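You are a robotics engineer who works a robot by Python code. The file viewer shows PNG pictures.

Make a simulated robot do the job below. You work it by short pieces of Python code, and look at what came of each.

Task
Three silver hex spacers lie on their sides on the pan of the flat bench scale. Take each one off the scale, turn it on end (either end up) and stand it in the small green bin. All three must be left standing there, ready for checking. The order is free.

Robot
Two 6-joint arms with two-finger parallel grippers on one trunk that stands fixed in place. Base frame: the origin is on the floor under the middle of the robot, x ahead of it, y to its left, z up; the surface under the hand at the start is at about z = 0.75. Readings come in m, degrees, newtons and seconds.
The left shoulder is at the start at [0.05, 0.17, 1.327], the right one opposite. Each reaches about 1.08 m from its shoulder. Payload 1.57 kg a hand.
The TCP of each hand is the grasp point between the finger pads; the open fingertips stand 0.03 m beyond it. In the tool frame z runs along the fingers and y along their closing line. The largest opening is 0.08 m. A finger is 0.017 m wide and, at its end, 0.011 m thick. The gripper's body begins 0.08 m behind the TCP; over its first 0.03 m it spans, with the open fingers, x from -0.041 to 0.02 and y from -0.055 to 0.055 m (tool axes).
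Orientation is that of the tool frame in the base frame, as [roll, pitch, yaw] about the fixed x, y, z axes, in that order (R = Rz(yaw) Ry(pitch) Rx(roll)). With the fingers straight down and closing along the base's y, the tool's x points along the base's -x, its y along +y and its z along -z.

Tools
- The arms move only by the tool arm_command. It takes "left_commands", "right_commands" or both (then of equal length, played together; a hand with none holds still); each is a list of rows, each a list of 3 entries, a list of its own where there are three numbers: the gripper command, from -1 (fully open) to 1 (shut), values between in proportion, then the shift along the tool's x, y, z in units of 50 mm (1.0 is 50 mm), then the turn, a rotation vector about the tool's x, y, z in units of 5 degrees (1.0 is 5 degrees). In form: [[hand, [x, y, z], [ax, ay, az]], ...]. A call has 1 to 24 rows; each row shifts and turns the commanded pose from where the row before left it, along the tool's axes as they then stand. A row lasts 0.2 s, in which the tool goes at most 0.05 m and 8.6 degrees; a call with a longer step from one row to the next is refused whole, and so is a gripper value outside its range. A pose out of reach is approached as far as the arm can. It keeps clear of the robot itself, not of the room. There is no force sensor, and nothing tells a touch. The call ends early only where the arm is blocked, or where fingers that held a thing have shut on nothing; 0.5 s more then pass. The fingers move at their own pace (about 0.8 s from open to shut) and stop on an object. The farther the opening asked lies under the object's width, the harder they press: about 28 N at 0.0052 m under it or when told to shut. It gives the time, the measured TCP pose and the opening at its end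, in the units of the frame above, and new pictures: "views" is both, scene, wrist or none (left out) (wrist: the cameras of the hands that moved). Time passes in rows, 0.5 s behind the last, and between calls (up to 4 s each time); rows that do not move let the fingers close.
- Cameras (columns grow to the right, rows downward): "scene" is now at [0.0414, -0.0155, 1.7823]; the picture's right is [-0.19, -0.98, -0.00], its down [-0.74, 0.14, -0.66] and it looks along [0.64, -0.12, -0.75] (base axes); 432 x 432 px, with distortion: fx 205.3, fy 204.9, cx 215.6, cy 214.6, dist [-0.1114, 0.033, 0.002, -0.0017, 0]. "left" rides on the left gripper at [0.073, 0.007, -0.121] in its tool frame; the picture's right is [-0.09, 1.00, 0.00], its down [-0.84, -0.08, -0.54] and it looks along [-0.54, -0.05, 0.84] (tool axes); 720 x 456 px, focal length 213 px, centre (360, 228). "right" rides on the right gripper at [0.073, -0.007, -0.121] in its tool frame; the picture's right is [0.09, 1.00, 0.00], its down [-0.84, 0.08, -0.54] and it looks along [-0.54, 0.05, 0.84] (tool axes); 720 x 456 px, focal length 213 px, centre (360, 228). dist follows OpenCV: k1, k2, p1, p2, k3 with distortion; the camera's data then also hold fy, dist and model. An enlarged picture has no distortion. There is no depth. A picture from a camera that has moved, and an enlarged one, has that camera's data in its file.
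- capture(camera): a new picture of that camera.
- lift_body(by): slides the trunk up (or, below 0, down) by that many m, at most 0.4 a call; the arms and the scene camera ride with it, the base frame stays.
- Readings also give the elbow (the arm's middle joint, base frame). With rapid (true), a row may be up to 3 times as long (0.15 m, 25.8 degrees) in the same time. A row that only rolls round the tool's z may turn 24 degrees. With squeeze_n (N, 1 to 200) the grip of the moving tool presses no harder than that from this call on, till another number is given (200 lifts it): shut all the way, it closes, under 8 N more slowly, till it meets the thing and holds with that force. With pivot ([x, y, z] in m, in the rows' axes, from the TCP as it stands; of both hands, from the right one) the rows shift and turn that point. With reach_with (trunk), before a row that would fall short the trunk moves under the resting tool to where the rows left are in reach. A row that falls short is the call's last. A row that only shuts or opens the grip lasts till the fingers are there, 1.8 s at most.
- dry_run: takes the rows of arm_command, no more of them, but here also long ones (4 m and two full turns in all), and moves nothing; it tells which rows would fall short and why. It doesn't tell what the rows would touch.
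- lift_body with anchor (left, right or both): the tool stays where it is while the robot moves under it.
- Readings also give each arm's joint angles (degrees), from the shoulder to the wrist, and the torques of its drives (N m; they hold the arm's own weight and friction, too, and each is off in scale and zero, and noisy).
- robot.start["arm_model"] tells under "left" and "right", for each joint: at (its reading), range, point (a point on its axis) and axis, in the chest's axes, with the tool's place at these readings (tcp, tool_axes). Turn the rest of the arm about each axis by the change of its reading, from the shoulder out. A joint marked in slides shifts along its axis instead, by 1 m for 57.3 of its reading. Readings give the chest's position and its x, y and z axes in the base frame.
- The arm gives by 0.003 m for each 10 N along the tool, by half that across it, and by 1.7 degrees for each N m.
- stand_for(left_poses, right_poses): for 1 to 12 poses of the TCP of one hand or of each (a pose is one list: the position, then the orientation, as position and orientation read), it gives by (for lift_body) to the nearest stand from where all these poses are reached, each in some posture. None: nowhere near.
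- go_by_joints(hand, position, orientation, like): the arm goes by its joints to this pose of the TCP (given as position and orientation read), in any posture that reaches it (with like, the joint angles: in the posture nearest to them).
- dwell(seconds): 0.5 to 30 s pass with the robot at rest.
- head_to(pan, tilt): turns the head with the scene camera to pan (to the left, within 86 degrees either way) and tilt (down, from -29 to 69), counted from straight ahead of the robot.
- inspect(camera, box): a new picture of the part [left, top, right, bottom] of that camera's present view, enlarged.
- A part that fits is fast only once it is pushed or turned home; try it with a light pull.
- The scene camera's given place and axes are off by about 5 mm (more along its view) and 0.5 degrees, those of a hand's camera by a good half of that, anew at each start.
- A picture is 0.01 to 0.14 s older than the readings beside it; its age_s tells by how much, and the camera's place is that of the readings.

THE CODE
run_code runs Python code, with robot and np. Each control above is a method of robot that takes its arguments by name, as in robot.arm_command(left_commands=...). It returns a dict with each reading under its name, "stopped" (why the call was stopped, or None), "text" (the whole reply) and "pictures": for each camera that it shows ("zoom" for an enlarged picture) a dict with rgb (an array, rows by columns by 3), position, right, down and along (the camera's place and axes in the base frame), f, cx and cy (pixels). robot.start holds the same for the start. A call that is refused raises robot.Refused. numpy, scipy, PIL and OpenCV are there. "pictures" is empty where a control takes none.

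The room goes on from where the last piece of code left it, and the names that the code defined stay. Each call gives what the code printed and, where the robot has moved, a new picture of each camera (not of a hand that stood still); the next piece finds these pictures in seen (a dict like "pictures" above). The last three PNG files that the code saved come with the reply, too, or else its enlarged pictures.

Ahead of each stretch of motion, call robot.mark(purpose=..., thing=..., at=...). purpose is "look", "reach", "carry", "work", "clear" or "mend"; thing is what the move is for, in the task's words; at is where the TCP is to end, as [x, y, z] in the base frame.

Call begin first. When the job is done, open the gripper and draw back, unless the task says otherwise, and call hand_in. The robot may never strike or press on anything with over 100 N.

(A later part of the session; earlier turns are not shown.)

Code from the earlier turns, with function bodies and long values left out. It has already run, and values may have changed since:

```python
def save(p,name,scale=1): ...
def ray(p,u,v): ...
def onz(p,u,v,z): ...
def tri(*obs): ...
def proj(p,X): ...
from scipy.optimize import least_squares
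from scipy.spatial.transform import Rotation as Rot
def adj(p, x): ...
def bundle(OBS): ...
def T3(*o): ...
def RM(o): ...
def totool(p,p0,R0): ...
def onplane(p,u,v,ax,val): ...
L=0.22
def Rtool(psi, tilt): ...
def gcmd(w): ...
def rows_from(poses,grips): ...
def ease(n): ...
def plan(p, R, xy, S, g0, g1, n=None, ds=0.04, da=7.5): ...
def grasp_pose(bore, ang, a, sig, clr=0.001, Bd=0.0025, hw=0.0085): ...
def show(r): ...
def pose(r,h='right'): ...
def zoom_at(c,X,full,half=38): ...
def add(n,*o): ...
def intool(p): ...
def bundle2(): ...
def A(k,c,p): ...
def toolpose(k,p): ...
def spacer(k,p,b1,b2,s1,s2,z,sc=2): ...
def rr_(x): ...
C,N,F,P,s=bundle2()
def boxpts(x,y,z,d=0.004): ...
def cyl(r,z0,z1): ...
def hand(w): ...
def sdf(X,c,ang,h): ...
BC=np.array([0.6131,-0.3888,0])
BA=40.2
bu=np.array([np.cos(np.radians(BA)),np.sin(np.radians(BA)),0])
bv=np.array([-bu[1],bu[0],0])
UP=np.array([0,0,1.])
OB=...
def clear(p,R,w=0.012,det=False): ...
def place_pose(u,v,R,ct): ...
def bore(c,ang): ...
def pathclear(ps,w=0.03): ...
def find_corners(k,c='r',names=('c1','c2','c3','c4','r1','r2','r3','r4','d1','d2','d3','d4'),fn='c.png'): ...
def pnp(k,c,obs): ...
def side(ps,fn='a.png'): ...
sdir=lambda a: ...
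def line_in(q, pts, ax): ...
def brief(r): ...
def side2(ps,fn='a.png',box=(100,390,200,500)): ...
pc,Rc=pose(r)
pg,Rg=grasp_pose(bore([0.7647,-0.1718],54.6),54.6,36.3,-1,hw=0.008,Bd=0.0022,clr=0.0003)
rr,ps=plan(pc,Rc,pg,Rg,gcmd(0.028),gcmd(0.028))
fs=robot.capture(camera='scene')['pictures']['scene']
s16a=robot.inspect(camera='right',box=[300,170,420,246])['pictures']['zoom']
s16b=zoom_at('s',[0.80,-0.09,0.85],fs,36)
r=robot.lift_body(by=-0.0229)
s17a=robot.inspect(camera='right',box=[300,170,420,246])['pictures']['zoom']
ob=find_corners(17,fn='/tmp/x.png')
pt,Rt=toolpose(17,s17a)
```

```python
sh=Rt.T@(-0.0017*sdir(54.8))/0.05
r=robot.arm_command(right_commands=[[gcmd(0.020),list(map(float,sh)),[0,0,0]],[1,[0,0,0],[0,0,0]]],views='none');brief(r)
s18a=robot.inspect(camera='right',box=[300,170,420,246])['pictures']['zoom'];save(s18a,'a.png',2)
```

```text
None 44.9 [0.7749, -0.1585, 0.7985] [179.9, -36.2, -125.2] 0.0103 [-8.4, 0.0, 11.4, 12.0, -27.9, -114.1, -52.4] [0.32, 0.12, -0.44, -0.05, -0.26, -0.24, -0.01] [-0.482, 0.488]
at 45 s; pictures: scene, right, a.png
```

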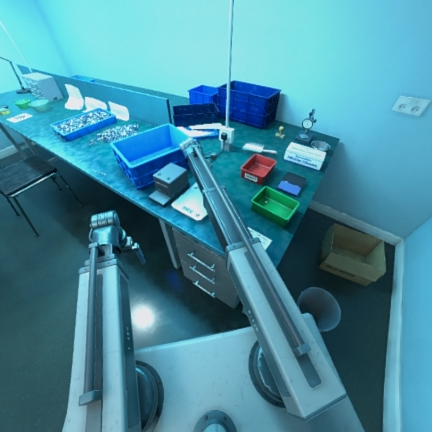

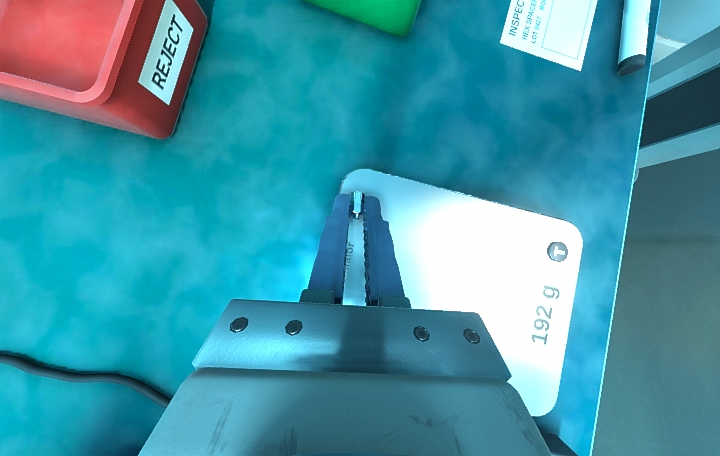

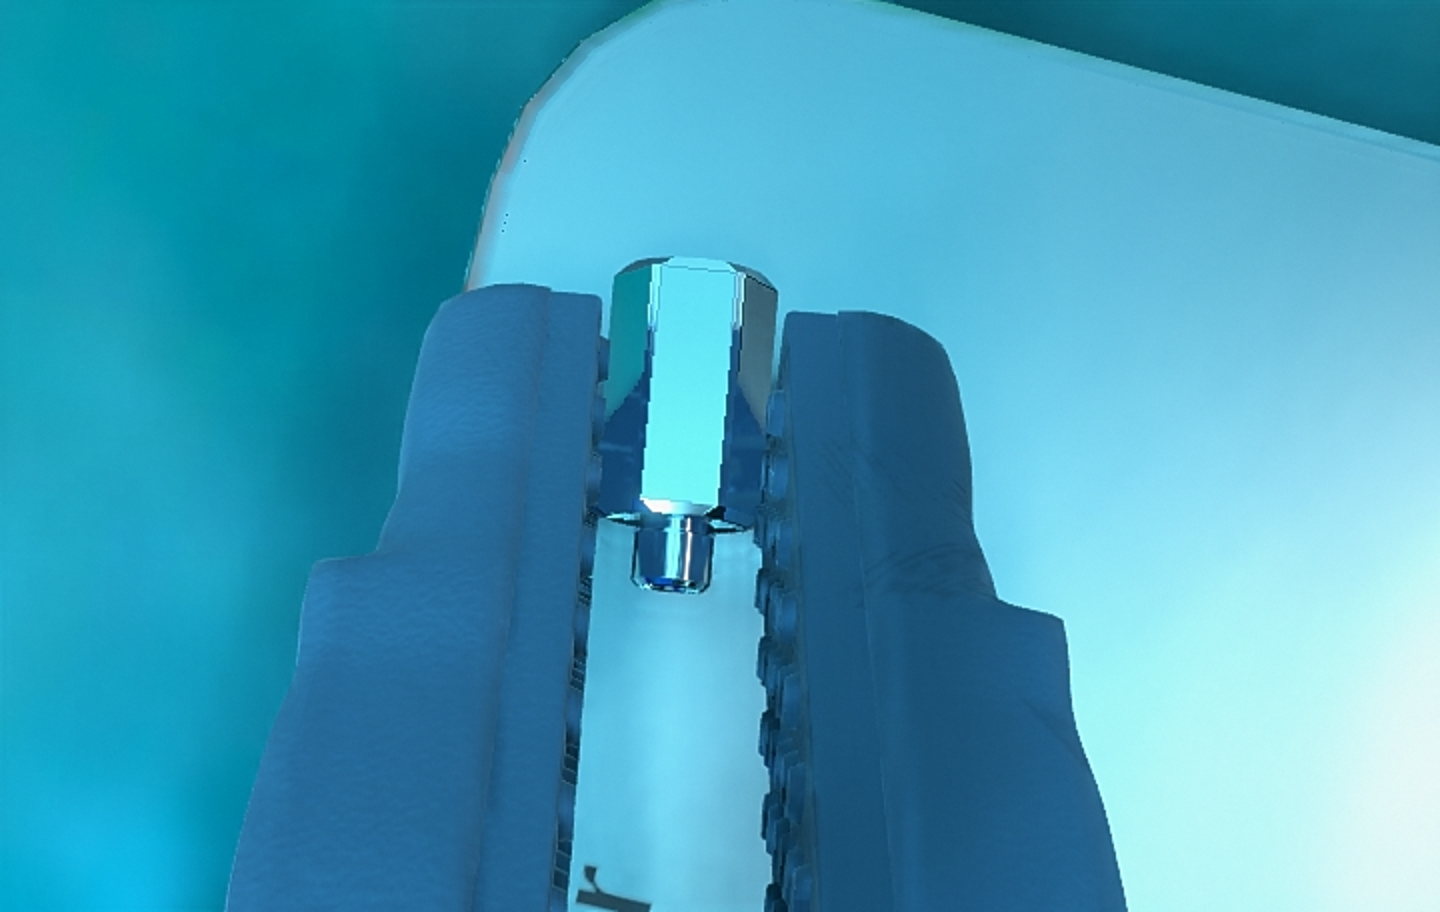

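```python
ct2=Rt.T@(np.array([0.7653,-0.1724,0.7727])+0.00075*sdir(54)-pt);ct2[1]=0;print(ct2)
sa2=Rt.T@sdir(54.8)
Rp2=Rtool(180+BA,-51.3);pp2=place_pose(0.015,-0.012,Rp2,ct2);print(clear(pp2,Rp2,0.028,True))
robot.mark(purpose='carry',thing='silver hex spacer (second) to the small green bin',at=list(map(float,pp2)))
r=robot.lift_body(by=0.102);brief(r)
s19a=robot.inspect(camera='right',box=[300,170,420,246])['pictures']['zoom']
assert r['right_grip_width']>0.008
pc,Rc=pose(r);pc[:2]=(pc[:2]+2*np.array([0.7752,-0.1578]))/3
rr,ps=plan(pc,Rc,pp2,Rp2,1,1,da=6.2);m=pathclear(ps,0.012);print(len(rr),m);assert min(m.values(),default=1)>0.018
r=robot.arm_command(right_commands=rr,views='both');brief(r);print('want',ps[-1][0],Rot.from_matrix(Rp2).as_euler('xyz',degrees=True),pp2)
fs=r['pictures']['scene'];p,R=pose(r)
s20a=robot.inspect(camera='right',box=[300,170,420,246])['pictures']['zoom'];side([s18a,s19a,s20a])
s20b=zoom_at('s',p+R@ct2-0.06*UP,fs,36);save(s20b,'b.png',2)
ob=find_corners(20,names=('c2','c3','r1','r2','r3','r4'));pnp(20,'r',ob)
pt,Rt=toolpose(20,s20a);print('tool',pt,Rot.from_matrix(Rt).as_euler('xyz',degrees=True));cs=pt+Rt@ct2;print('spacer',cs,'bottom',cs[2]-0.0085,'uv',(cs-BC)@bu,(cs-BC)@bv,'axis',Rt@sa2)
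```

```text
[0.0008 0.     0.0304]
{'bin': {'fing': 0.011, 'body': 0.0068, 'cam': 0.0389}, 'table': {'fing': 0.006, 'body': 0.0658, 'cam': 0.0295}}
None 46.6 [0.7748, -0.1584, 0.8989] [179.8, -36.3, -125.2] 0.0103 [-8.4, 0.0, 11.4, 12.0, -27.9, -114.2, -52.5] [-0.31, 0.14, -0.34, 0.27, -0.55, -0.43, 0.0] [-0.584, 0.386]
16 {'bin': 0.0287}
None 50.4 [0.6139, -0.4051, 0.9401] [-179.4, 51.3, -139.2] 0.0103 [38.7, 0.0, 4.1, 4.7, 50.8, -81.2, -83.4] [-0.35, 0.14, 0.18, 0.27, 0.65, 0.1, 0.05] [-0.584, 0.386]
want [ 0.6146 -0.4033  0.9386] [ 180.    51.3 -139.8] [ 0.6146 -0.4033  0.7814]
pnp [-0.0011 -0.0005 -0.      0.0011  0.0007  0.0035] {'c2': [-1.3, 1.0], 'c3': [0.9, -0.4], 'r1': [-0.3, -0.9], 'r2': [-0.0, -0.6], 'r3': [0.2, 0.3], 'r4': [0.4, 0.4]}
tool [ 0.6144 -0.4053  0.9393] [-179.6993   51.2221 -139.4774]
spacer [ 0.6322 -0.3904  0.9197] bottom 0.9111618692077798 uv 0.013531744093853786 -0.013504322383805323 axis [0.0272 0.0302 0.9992]
at 50 s; pictures: scene, right, left, a.png, b.png, c.png
```

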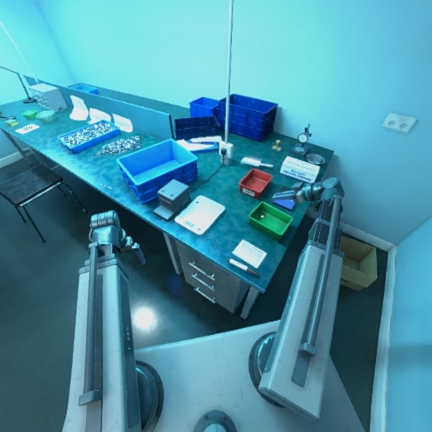

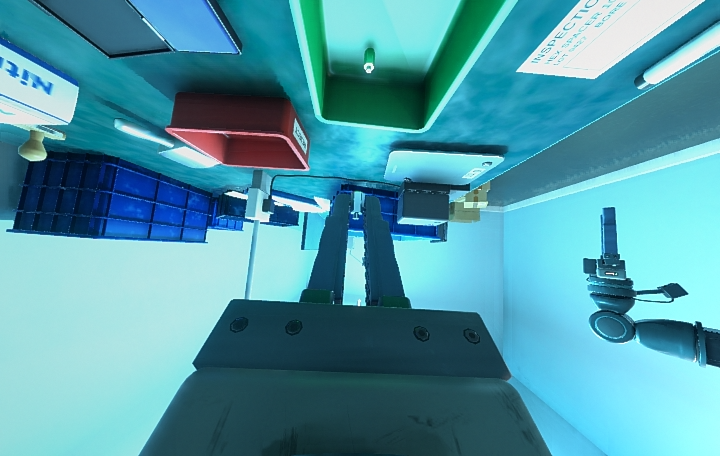

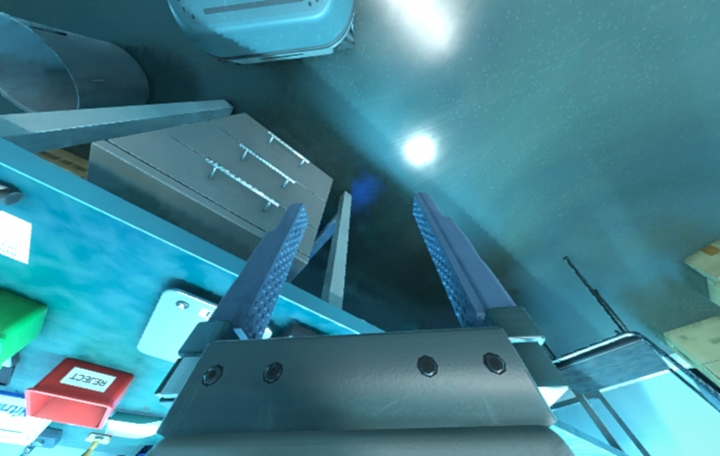

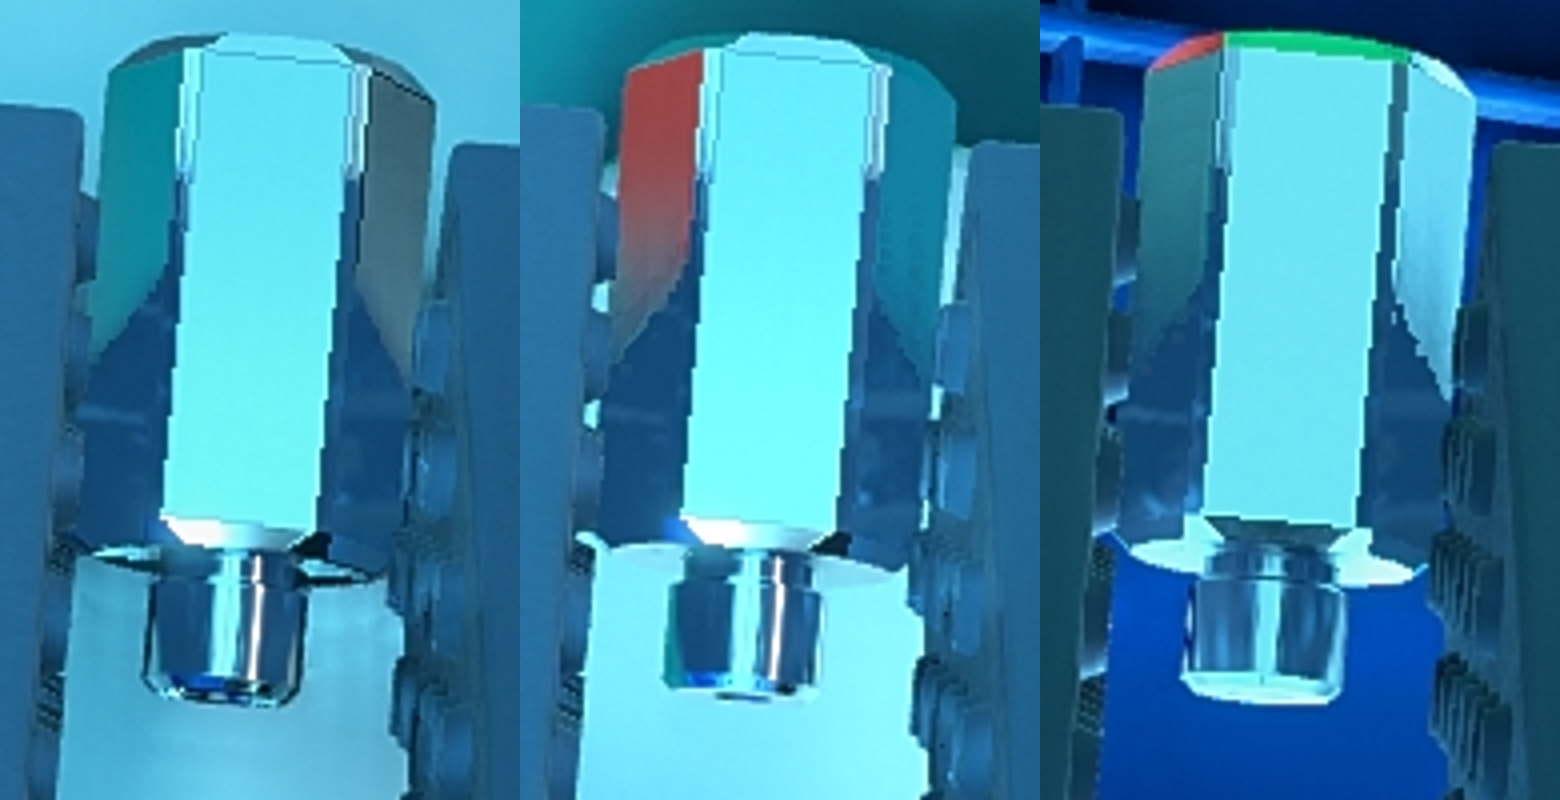

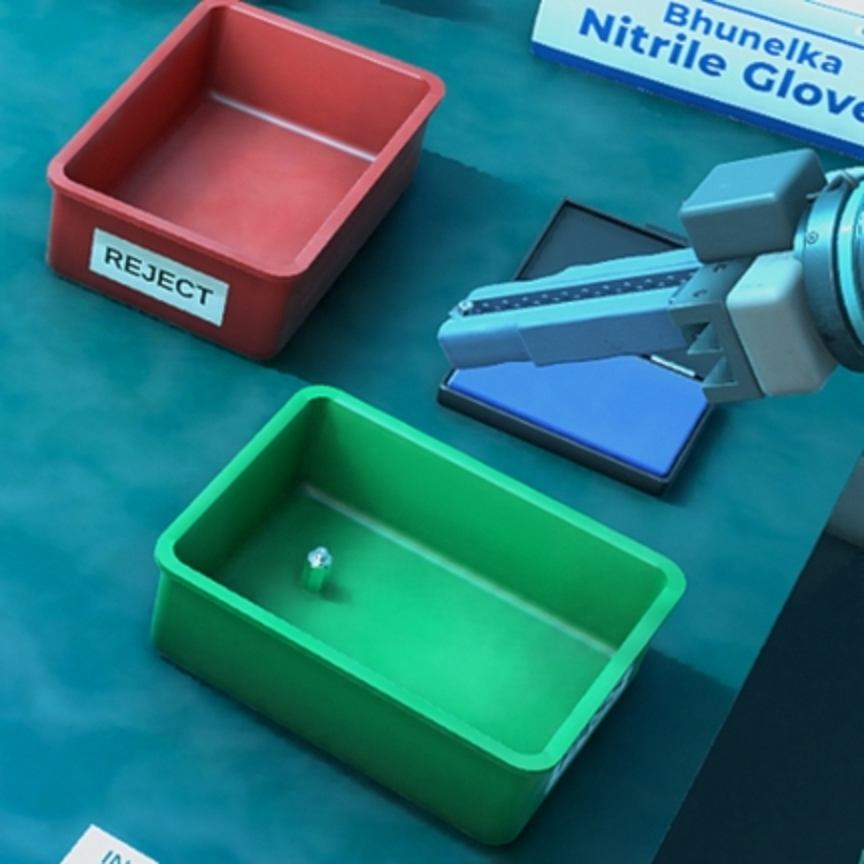

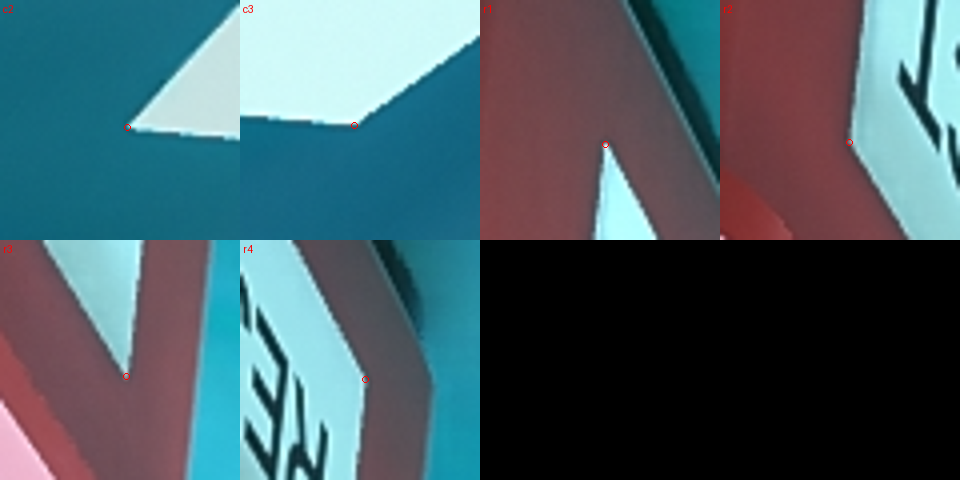

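```python
r=robot.lift_body(by=-0.1579);brief(r)
fs=robot.capture(camera='scene')['pictures']['scene']
s21b=zoom_at('s',[0.61,-0.40,0.79],fs,28);save(s21b,'b.png',2)
```

```text
None 52.7 [0.6136, -0.4049, 0.7824] [-179.4, 51.4, -139.2] 0.0103 [38.7, 0.0, 4.1, 4.6, 50.9, -81.2, -83.4] [-0.34, 0.13, 0.18, 0.24, 0.14, -0.02, 0.05] [-0.426, 0.544]
at 53 s; pictures: scene, right, left, b.png
```

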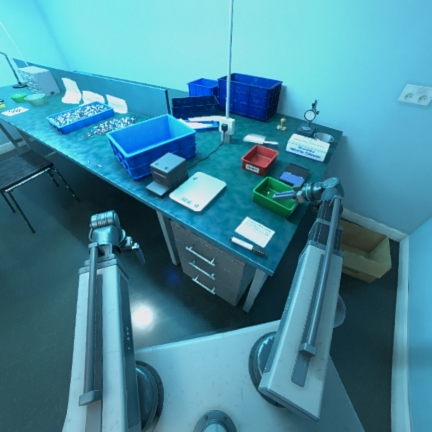

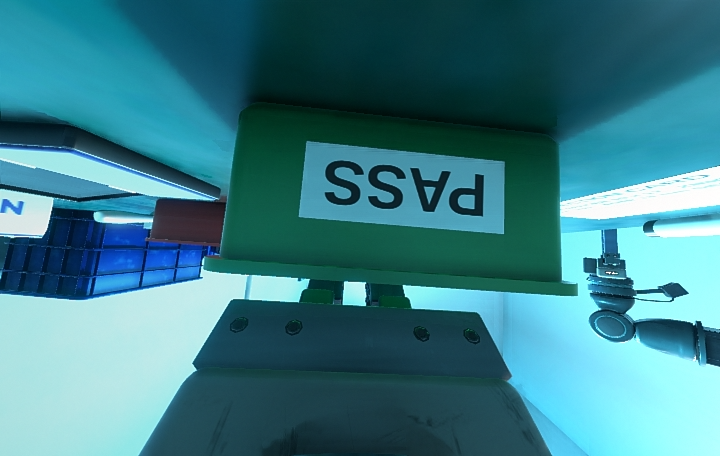

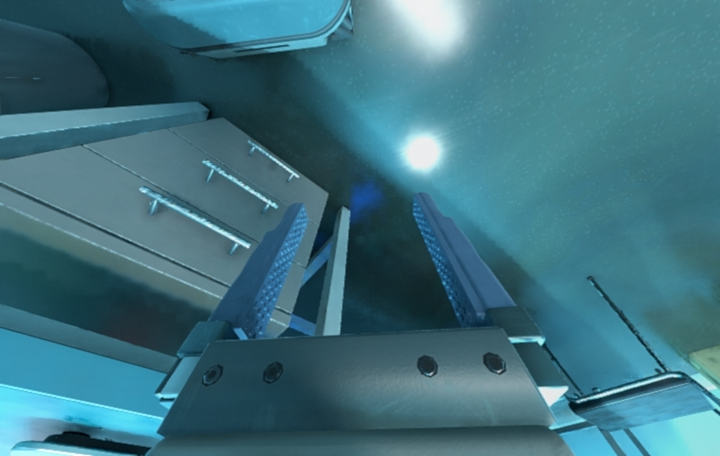

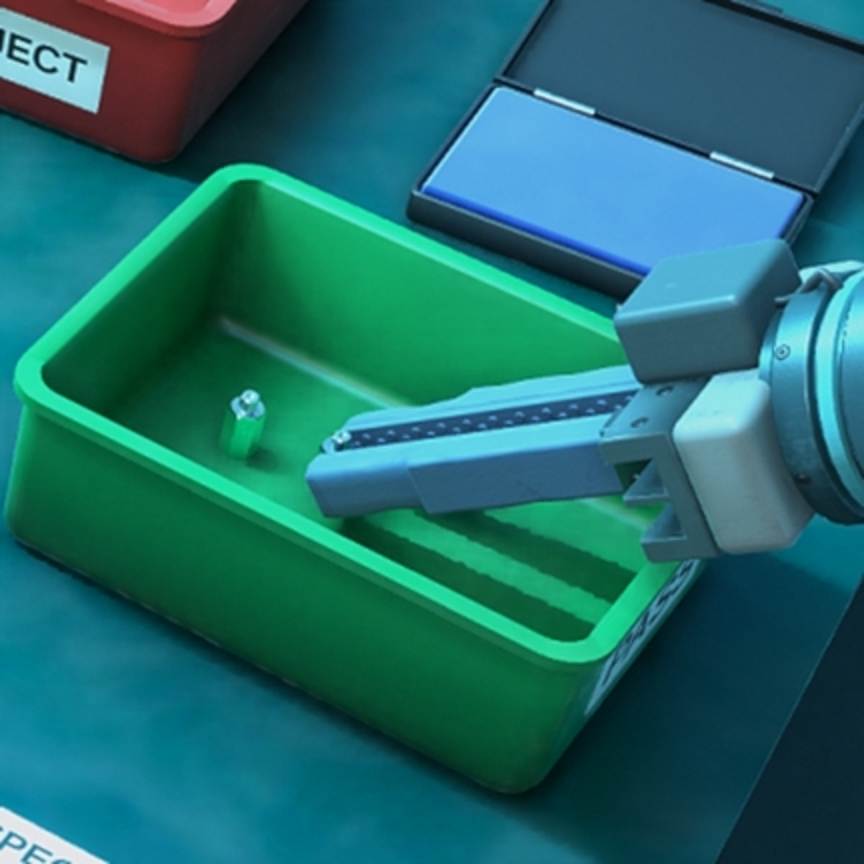

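```python
robot.mark(purpose='clear',thing='silver hex spacer standing in the small green bin',at=[0.614,-0.405,0.867])
r=robot.arm_command(right_commands=[[gcmd(0.028),[0,0,0],[0,0,0]]],views='none');brief(r)
s22a=zoom_at('s',[0.63,-0.39,0.77],fs,18);save(s22a,'a.png',2)
assert r['right_grip_width']>0.025
r=robot.lift_body(by=0.085);brief(r)
fs=robot.capture(camera='scene')['pictures']['scene']
s22b=zoom_at('s',[0.62,-0.39,0.79],fs,28);save(s22b,'b.png',2)
OB['sp']=[((0.6543,-0.3692,0.7645),BA,(0.006,0.006,0.0115)),((0.6322,-0.3904,0.7645),BA,(0.006,0.006,0.0115))]
pg,Rg=grasp_pose(bore([0.8106,-0.0628],-81.9),-81.9,50,1,hw=0.008,Bd=0.0022,clr=0.0003);print(pg,clear(pg,Rg,0.028,True))
pc,Rc=pose(r);pc[:2]=(pc[:2]+2*np.array([0.6139,-0.405]))/3
rr,ps=plan(pc,Rc,pg,Rg,gcmd(0.028),gcmd(0.028));print(len(rr),pathclear(ps),robot.dry_run(right_commands=rr)['text'])
ct3=Rg.T@(np.array([0.8106,-0.0628,0.7728])-pg);print(ct3)
for psi in (220.2,225):
    Rp3=Rtool(psi,40);pp3=place_pose(-0.03,-0.012,Rp3,ct3);w=pp3-L*Rp3[:,2];e=w[:2]-[0.05,-0.17];e/=np.linalg.norm(e)
    print(psi,'pitch',(-90+np.degrees(np.arcsin(e@Rp3[:2,2]))).round(1),clear(pp3,Rp3,0.028,True))
```

```text
None 53.5 [0.6133, -0.4051, 0.7821] [-179.6, 51.3, -139.1] 0.0272 [38.7, 0.0, 4.1, 4.6, 50.8, -81.2, -83.4] [-0.67, 0.12, 0.27, 0.16, 0.73, 0.07, 0.02] [-0.426, 0.544]
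None 55.0 [0.6148, -0.4041, 0.868] [-179.5, 51.4, -139.1] 0.0272 [38.7, 0.0, 4.1, 4.7, 50.8, -81.2, -83.4] [0.2, 0.13, -0.35, 0.26, 0.83, -0.01, -0.03] [-0.511, 0.459]
[ 0.8137 -0.0844  0.7936] {'printer': {'fing': 0.0189, 'body': 0.0828, 'cam': 0.1523}, 'scale': {'fing': -0.0002, 'body': 0.0617, 'cam': 0.0678}, 'table': {'fing': 0.0178, 'body': 0.0797, 'cam': 0.0449}}
12 {'bin': 0.0325, 'printer': 0.0188} every row is in reach
[0.0019 0.     0.0301]
220.2 pitch -113.2 {'bin': {'fing': 0.015, 'body': 0.0096, 'cam': 0.0842}, 'table': {'fing': 0.0052, 'body': 0.0686, 'cam': 0.1384}, 'sp': {'fing': 0.0083, 'body': 0.0486, 'cam': 0.1124}}
225 pitch -110.9 {'bin': {'fing': 0.0162, 'body': 0.0096, 'cam': 0.0839}, 'table': {'fing': 0.0052, 'body': 0.0686, 'cam': 0.1384}, 'sp': {'fing': 0.0077, 'body': 0.0485, 'cam': 0.1124}}
at 55 s; pictures: scene, right, left, a.png, b.png
```

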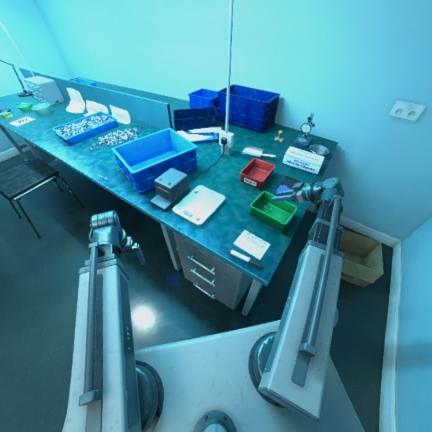

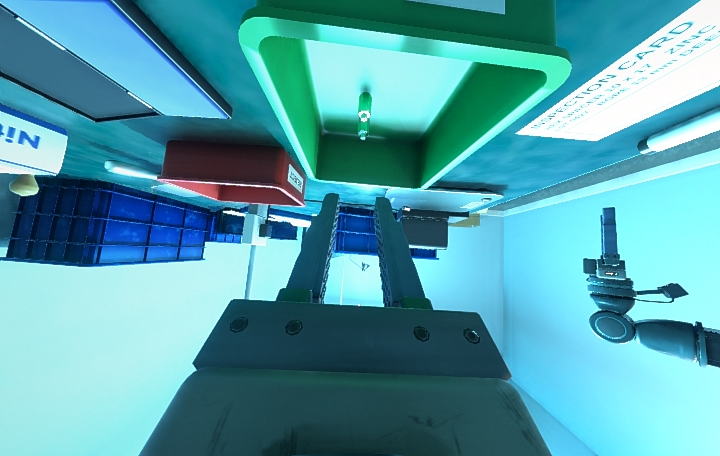

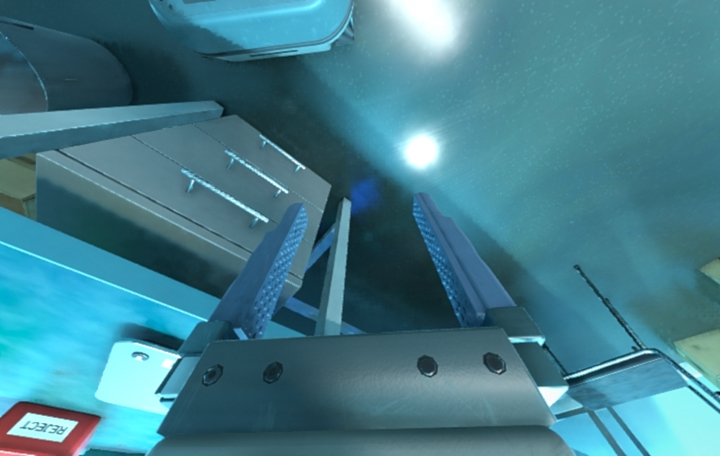

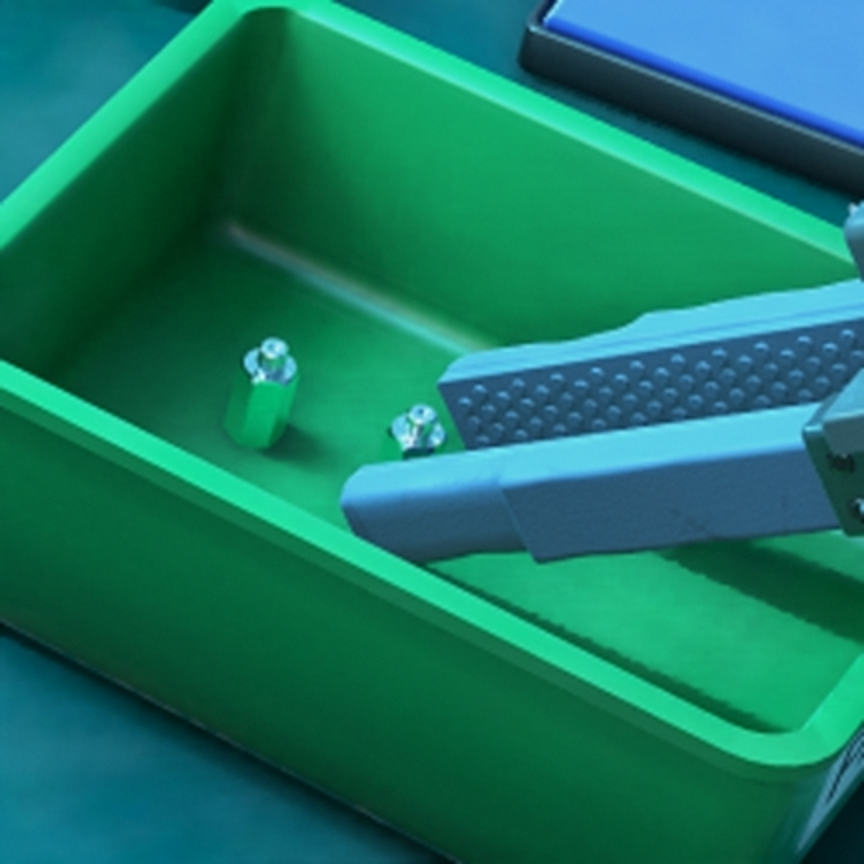

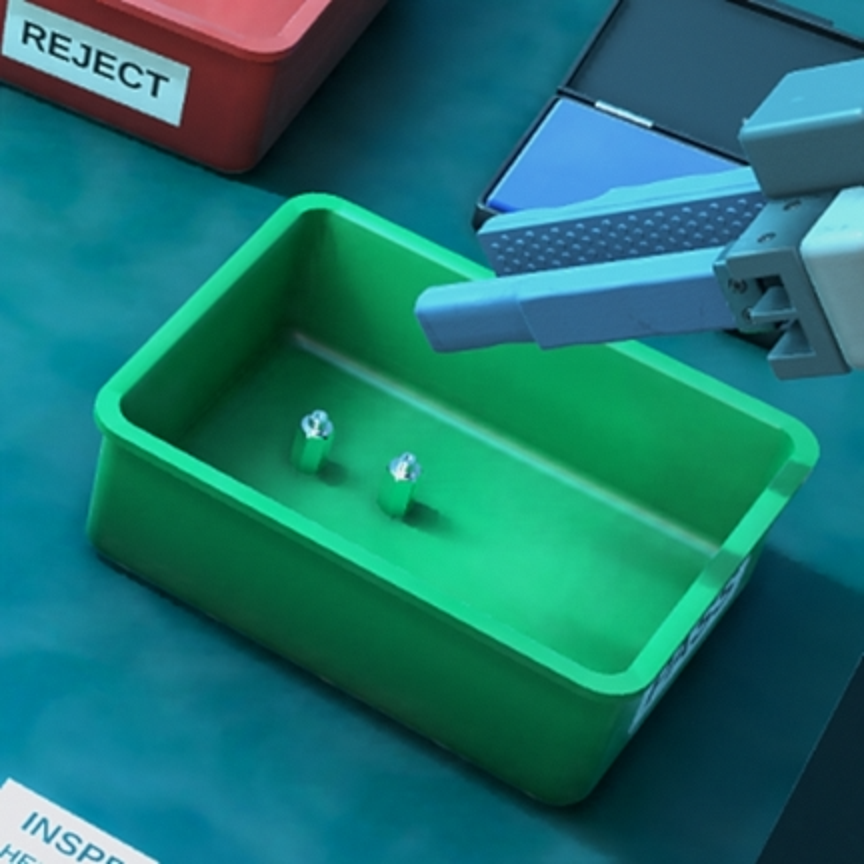

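```python
pg,Rg=grasp_pose(bore([0.8106,-0.0628],-81.9),-81.9,52,1,hw=0.008,Bd=0.0022,clr=0.0003);print(pg,clear(pg,Rg,0.028))
rr,ps=plan(pc,Rc,pg,Rg,gcmd(0.028),gcmd(0.028),ds=0.035);m=pathclear(ps);print(len(rr),m);assert min(m.values())>0.017
robot.mark(purpose='reach',thing='silver hex spacer (last, near the printer)',at=list(map(float,pg)))
r=robot.arm_command(right_commands=rr,views='none');brief(r);print('want',ps[-1][0],Rot.from_matrix(Rg).as_euler('xyz',degrees=True))
assert r['stopped'] is None
fr=robot.capture(camera='right')['pictures']['right']
s23a=zoom_at('r',[0.805,-0.085,0.77],fr,38);save(s23a,'c.png',2)
r=robot.lift_body(by=float(pg[2]+0.022-ps[-1][0][2]));brief(r)
fs=robot.capture(camera='scene')['pictures']['scene']
s24a=robot.inspect(camera='right',box=[300,140,420,216])['pictures']['zoom'];save(s24a,'a.png',2)
s24b=zoom_at('s',[0.805,-0.09,0.78],fs,15);save(s24b,'b.png',2)
```

```text
[ 0.8137 -0.0848  0.793 ] {'printer': 0.0189, 'scale': -0.0002, 'table': 0.0178}
13 {'bin': 0.034, 'printer': 0.0188}
None 58.0 [0.8135, -0.0845, 0.869] [179.2, 52.0, -82.8] 0.0272 [6.3, 0.0, 11.0, 11.5, 51.1, -101.3, -98.5] [0.05, 0.13, -0.3, -0.16, 0.82, -0.05, 0.05] [-0.511, 0.459]
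want [ 0.8137 -0.0848  0.8698] [180.   52.  -81.9]
None 59.0 [0.8137, -0.0852, 0.8134] [179.4, 52.1, -82.9] 0.0272 [6.3, 0.0, 11.0, 11.5, 51.1, -101.2, -98.5] [-0.74, 0.12, -0.48, -0.3, 0.66, -0.05, 0.03] [-0.457, 0.513]
at 59 s; pictures: scene, right, left, c.png, a.png, b.png
```

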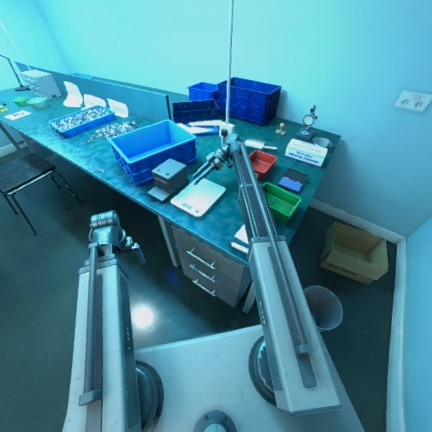

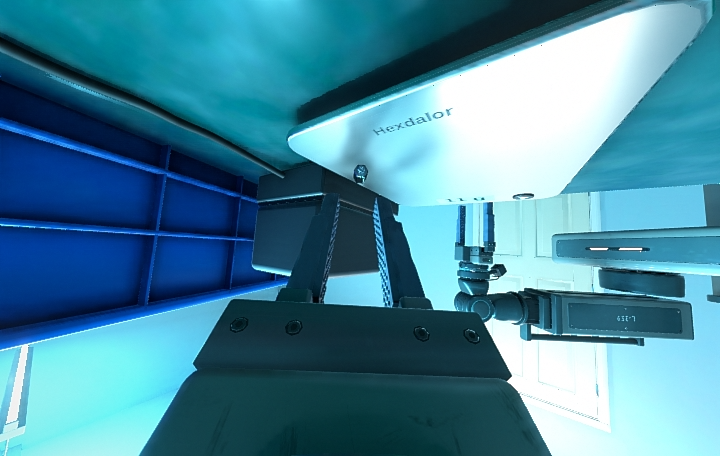

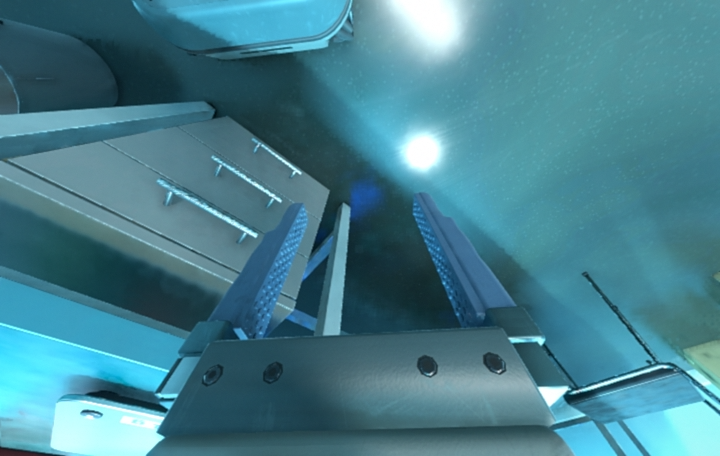

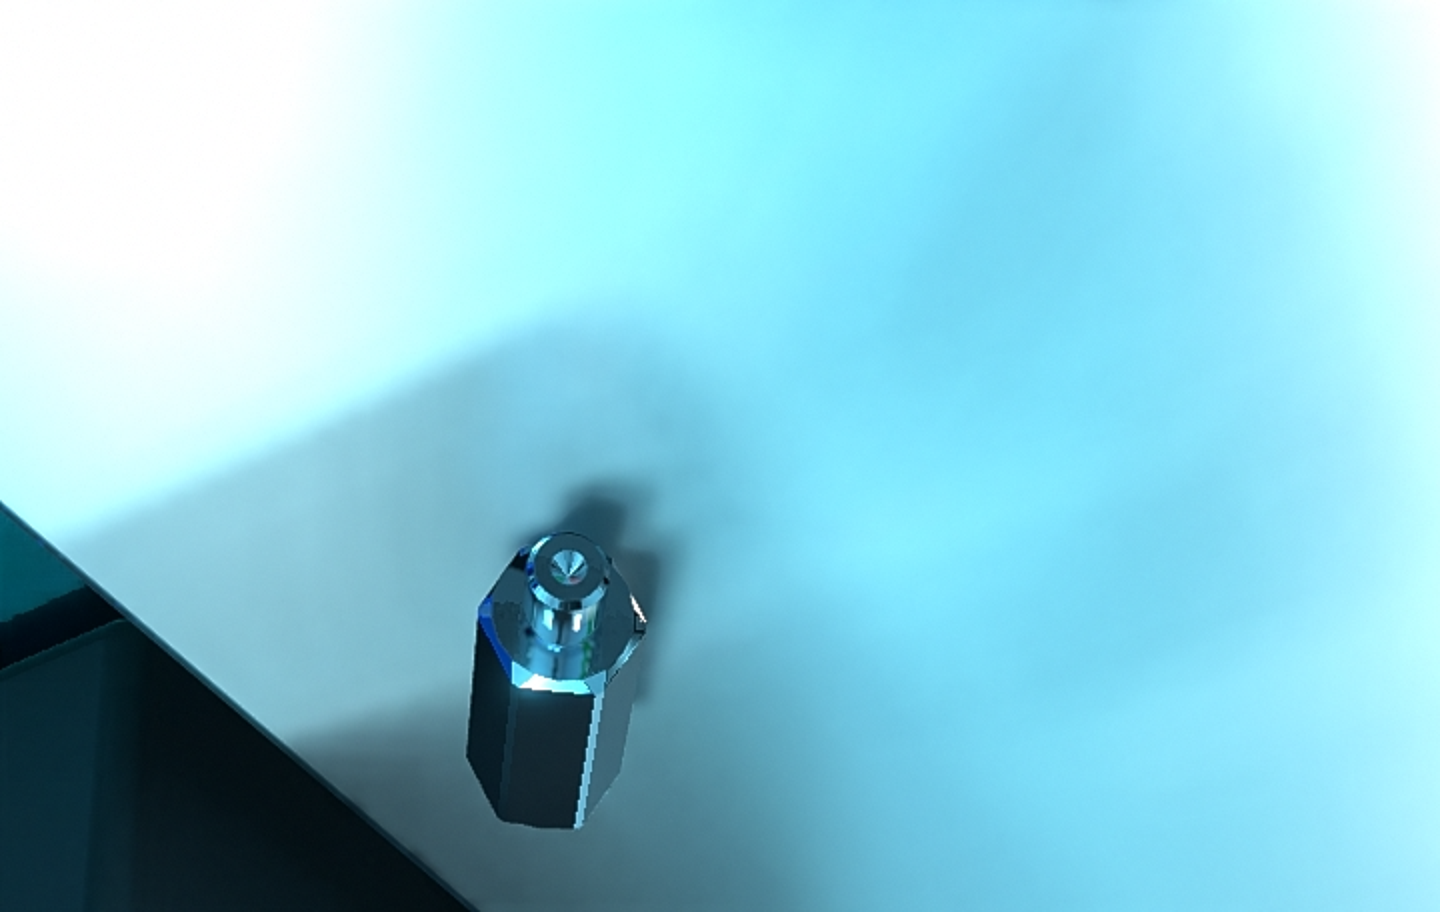

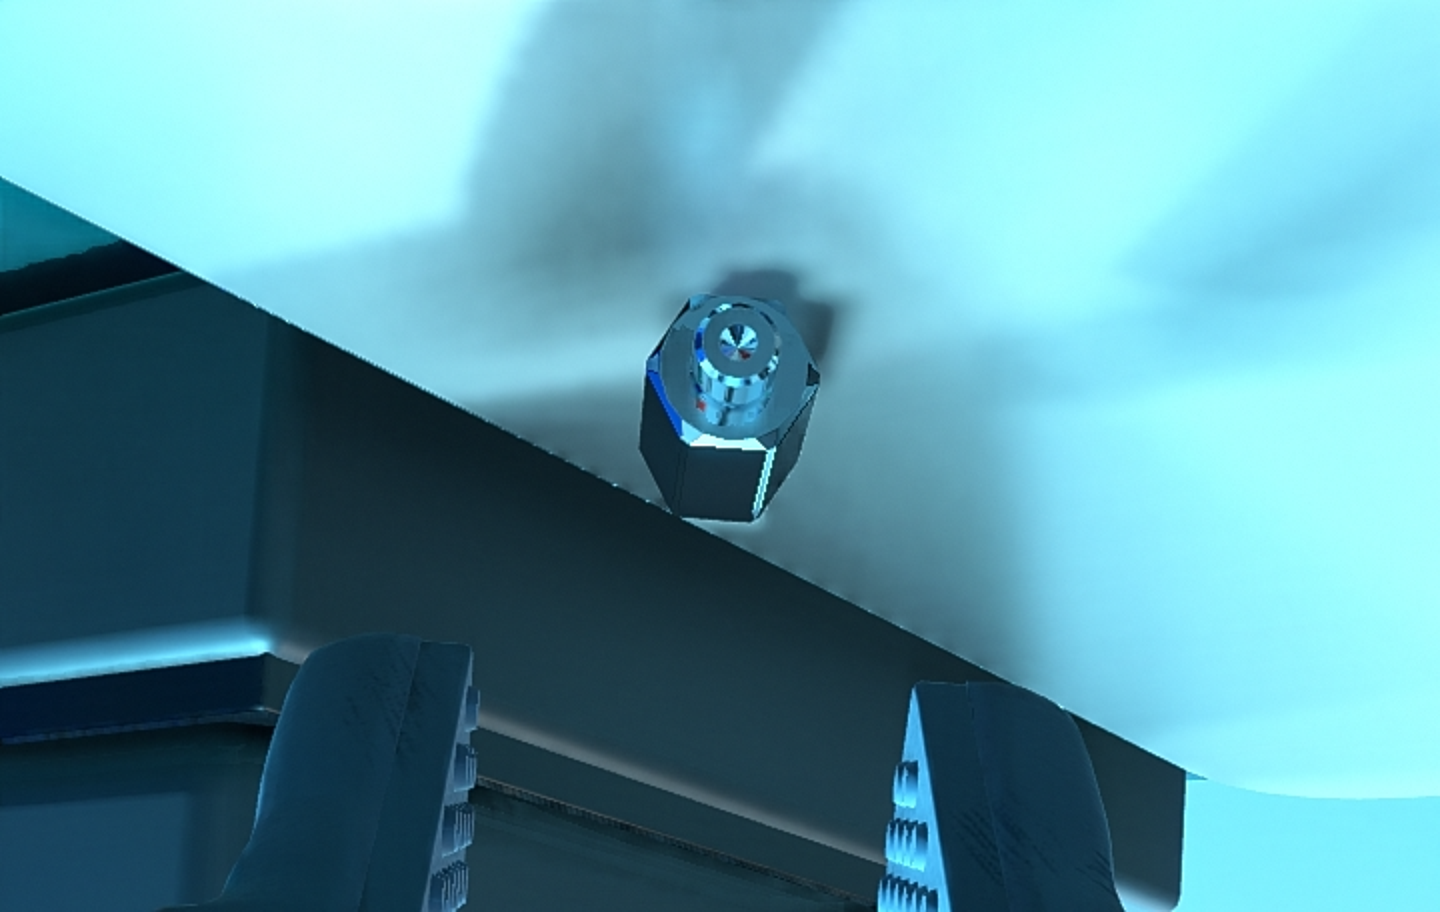

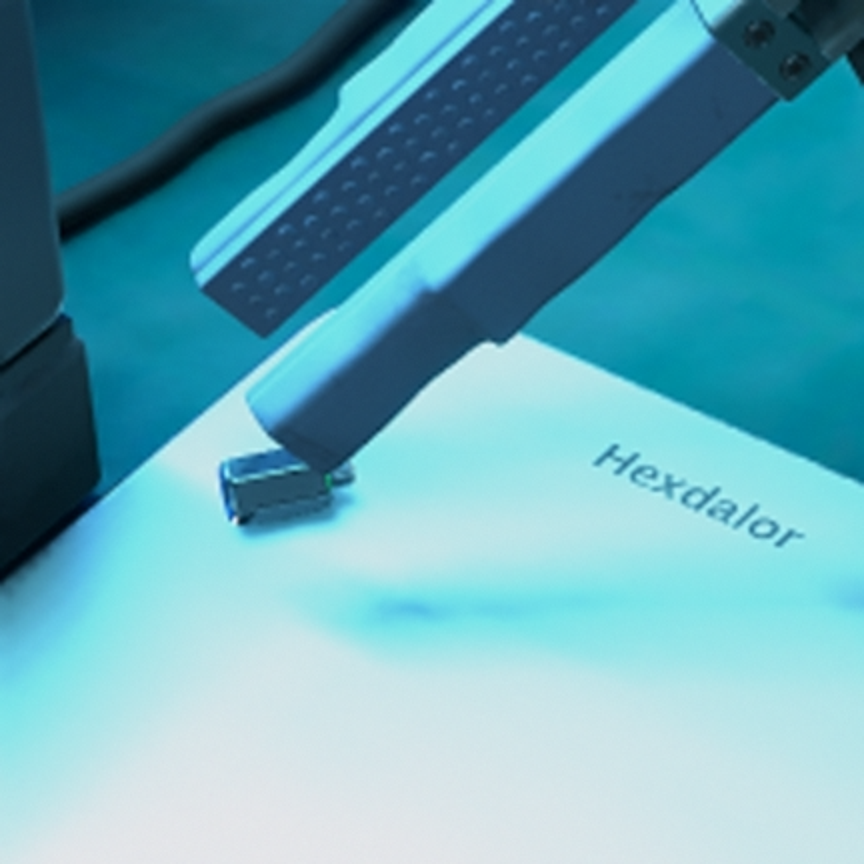

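```python
P['prn_face']=np.array([0.8106,-0.0628,0.7728])+0.008*sdir(-81.9)
pnp(24,'s',{'H':(s24b,613/2,461/2),'o':(s24b,762/2,526/2),'prn':(s24b,281/2,487/2)})
s24c=robot.inspect(camera='right',box=[360,90,480,166])['pictures']['zoom'];save(s24c,'a.png',2)
qs=A(24,'s',s24b)
def res(x):
    N[(24,'r')]=x;pt,Rt=toolpose(24,s24a)
    return np.r_[x/([.001]*3+[.0022]*3),(proj(A(24,'r',s24a),P['prn_face'])-[733/2,369/2])/0.8,(proj(qs,pt+Rt@[0.008,-0.0147,0.0297])-[264/2,339/2]),(proj(qs,pt+Rt@[-0.008,-0.0147,0.0297])-[201/2,288/2])]
s_=least_squares(res,np.zeros(6),x_scale=0.001);print(res(s_.x))
pt,Rt=toolpose(24,s24a);print('tool',pt,Rot.from_matrix(Rt).as_euler('xyz',degrees=True))
c3=np.array([0.8106,-0.0628,0.7728])
for n,x in(('A',0.008),('B',-0.008)):
    X=pt+Rt@[x,0,0.03];print(n,X,'along',(X-c3)@sdir(-81.9)+0.0085,'lat',(X-c3)@sdir(8.1))
print('y axis',Rt[:,1],np.degrees(np.arctan2(Rt[1,1],Rt[0,1])))
```

```text
pnp [ 0.     -0.0002 -0.0006  0.0017 -0.0002  0.0019] {'H': [1.1, -0.2], 'o': [0.9, 1.5], 'prn': [-4.1, -1.3]}
[-1.1052  3.6874  0.4462 -1.4654 -0.4266 -0.1571 -0.6568  0.9233 -0.5272
 -1.5104 -0.8273 -0.59  ]
tool [ 0.8148 -0.0848  0.8159] [179.2632  52.1058 -82.9214]
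A [ 0.8121 -0.0663  0.7911] along 0.012158914844626617 lat 0.0010344456603358855
B [ 0.8109 -0.0565  0.8038] along 0.0023331981020412573 lat 0.0012096172299029583
y axis [-0.991  -0.1333  0.0079] -172.33991550827218
at 59 s; pictures: a.png
```

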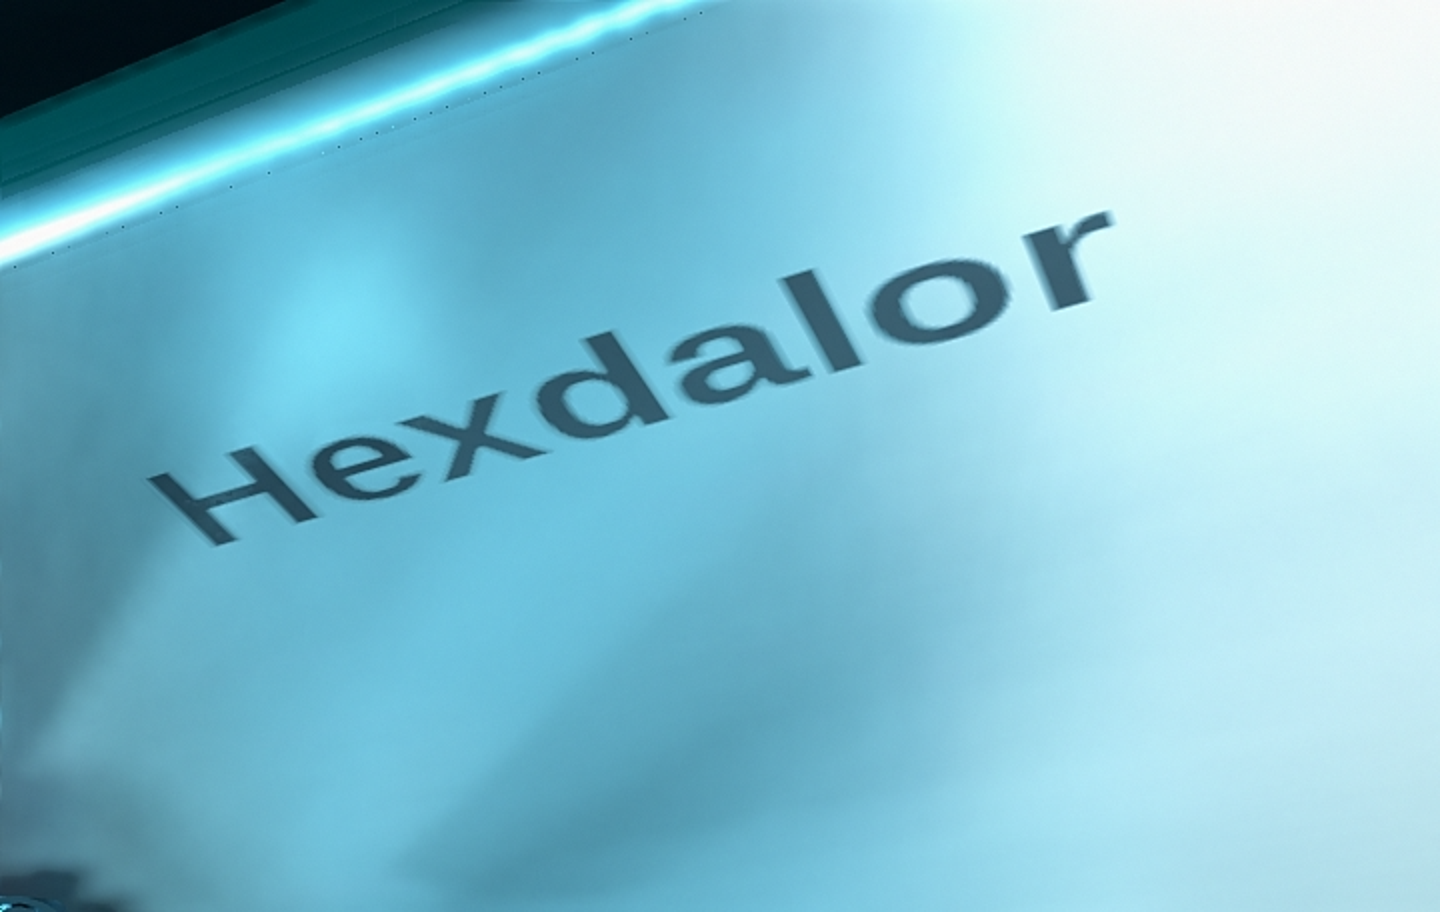

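```python
def res(x):
    N[(24,'r')]=x;pt,Rt=toolpose(24,s24a);q=A(24,'r',s24c)
    return np.r_[x/([.0015]*3+[.003]*3),(proj(A(24,'r',s24a),P['prn_face'])-[733/2,369/2])/1.5,(proj(q,P['H'])-[232/2,497/2])/1.5,(proj(q,P['o'])-[938/2,303/2])/1.5,(proj(qs,pt+Rt@[0.008,-0.0147,0.0297])-[264/2,339/2]),(proj(qs,pt+Rt@[-0.008,-0.0147,0.0297])-[201/2,288/2])]
s_=least_squares(res,np.zeros(6),x_scale=0.001);print(res(s_.x))
pt,Rt=toolpose(24,s24a);print('tool',pt,Rot.from_matrix(Rt).as_euler('xyz',degrees=True))
for n,x in(('A',0.008),('B',-0.008)):
    X=pt+Rt@[x,0,0.03];print(n,X,'along',(X-c3)@sdir(-81.9)+0.0085,'lat',(X-c3)@sdir(8.1))
print(proj(A(24,'r',s24a),pt+Rt@[0.008,-0.0147,0.03])*2,proj(A(24,'r',s24a),pt+Rt@[0.008,0.0147,0.03])*2)
```

```text
[-0.8994  2.2314  0.1977 -1.2464  0.0312  0.0375 -0.0783  1.9764 -0.7183
 -1.4073  0.2224  0.5739 -0.1329 -1.1611 -0.4033 -0.2379]
tool [ 0.815  -0.085   0.8156] [179.2092  52.1295 -82.9057]
A [ 0.8122 -0.0664  0.7909] along 0.01231315400600852 lat 0.0011165057027394875
B [ 0.811  -0.0567  0.8035] along 0.002492606376031283 lat 0.001288907834100744
[471.5466 644.2148] [917.0042 681.4736]
at 59 s; pictures: none, as the robot has not moved
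```

```python
r=robot.lift_body(by=-0.0227);brief(r)
fs=robot.capture(camera='scene')['pictures']['scene']
s25a=robot.inspect(camera='right',box=[300,170,420,246])['pictures']['zoom'];save(s25a,'a.png',2)
s25b=zoom_at('s',[0.76,-0.07,0.77],fs,28);save(s25b,'b.png',2)
```

```text
None 60.0 [0.8147, -0.0847, 0.7925] [179.7, 52.3, -82.5] 0.0272 [6.4, 0.0, 11.0, 11.5, 51.4, -101.2, -98.6] [0.49, 0.13, 0.2, 0.35, -0.71, -0.09, 0.05] [-0.434, 0.536]
at 60 s; pictures: scene, right, left, a.png, b.png
```

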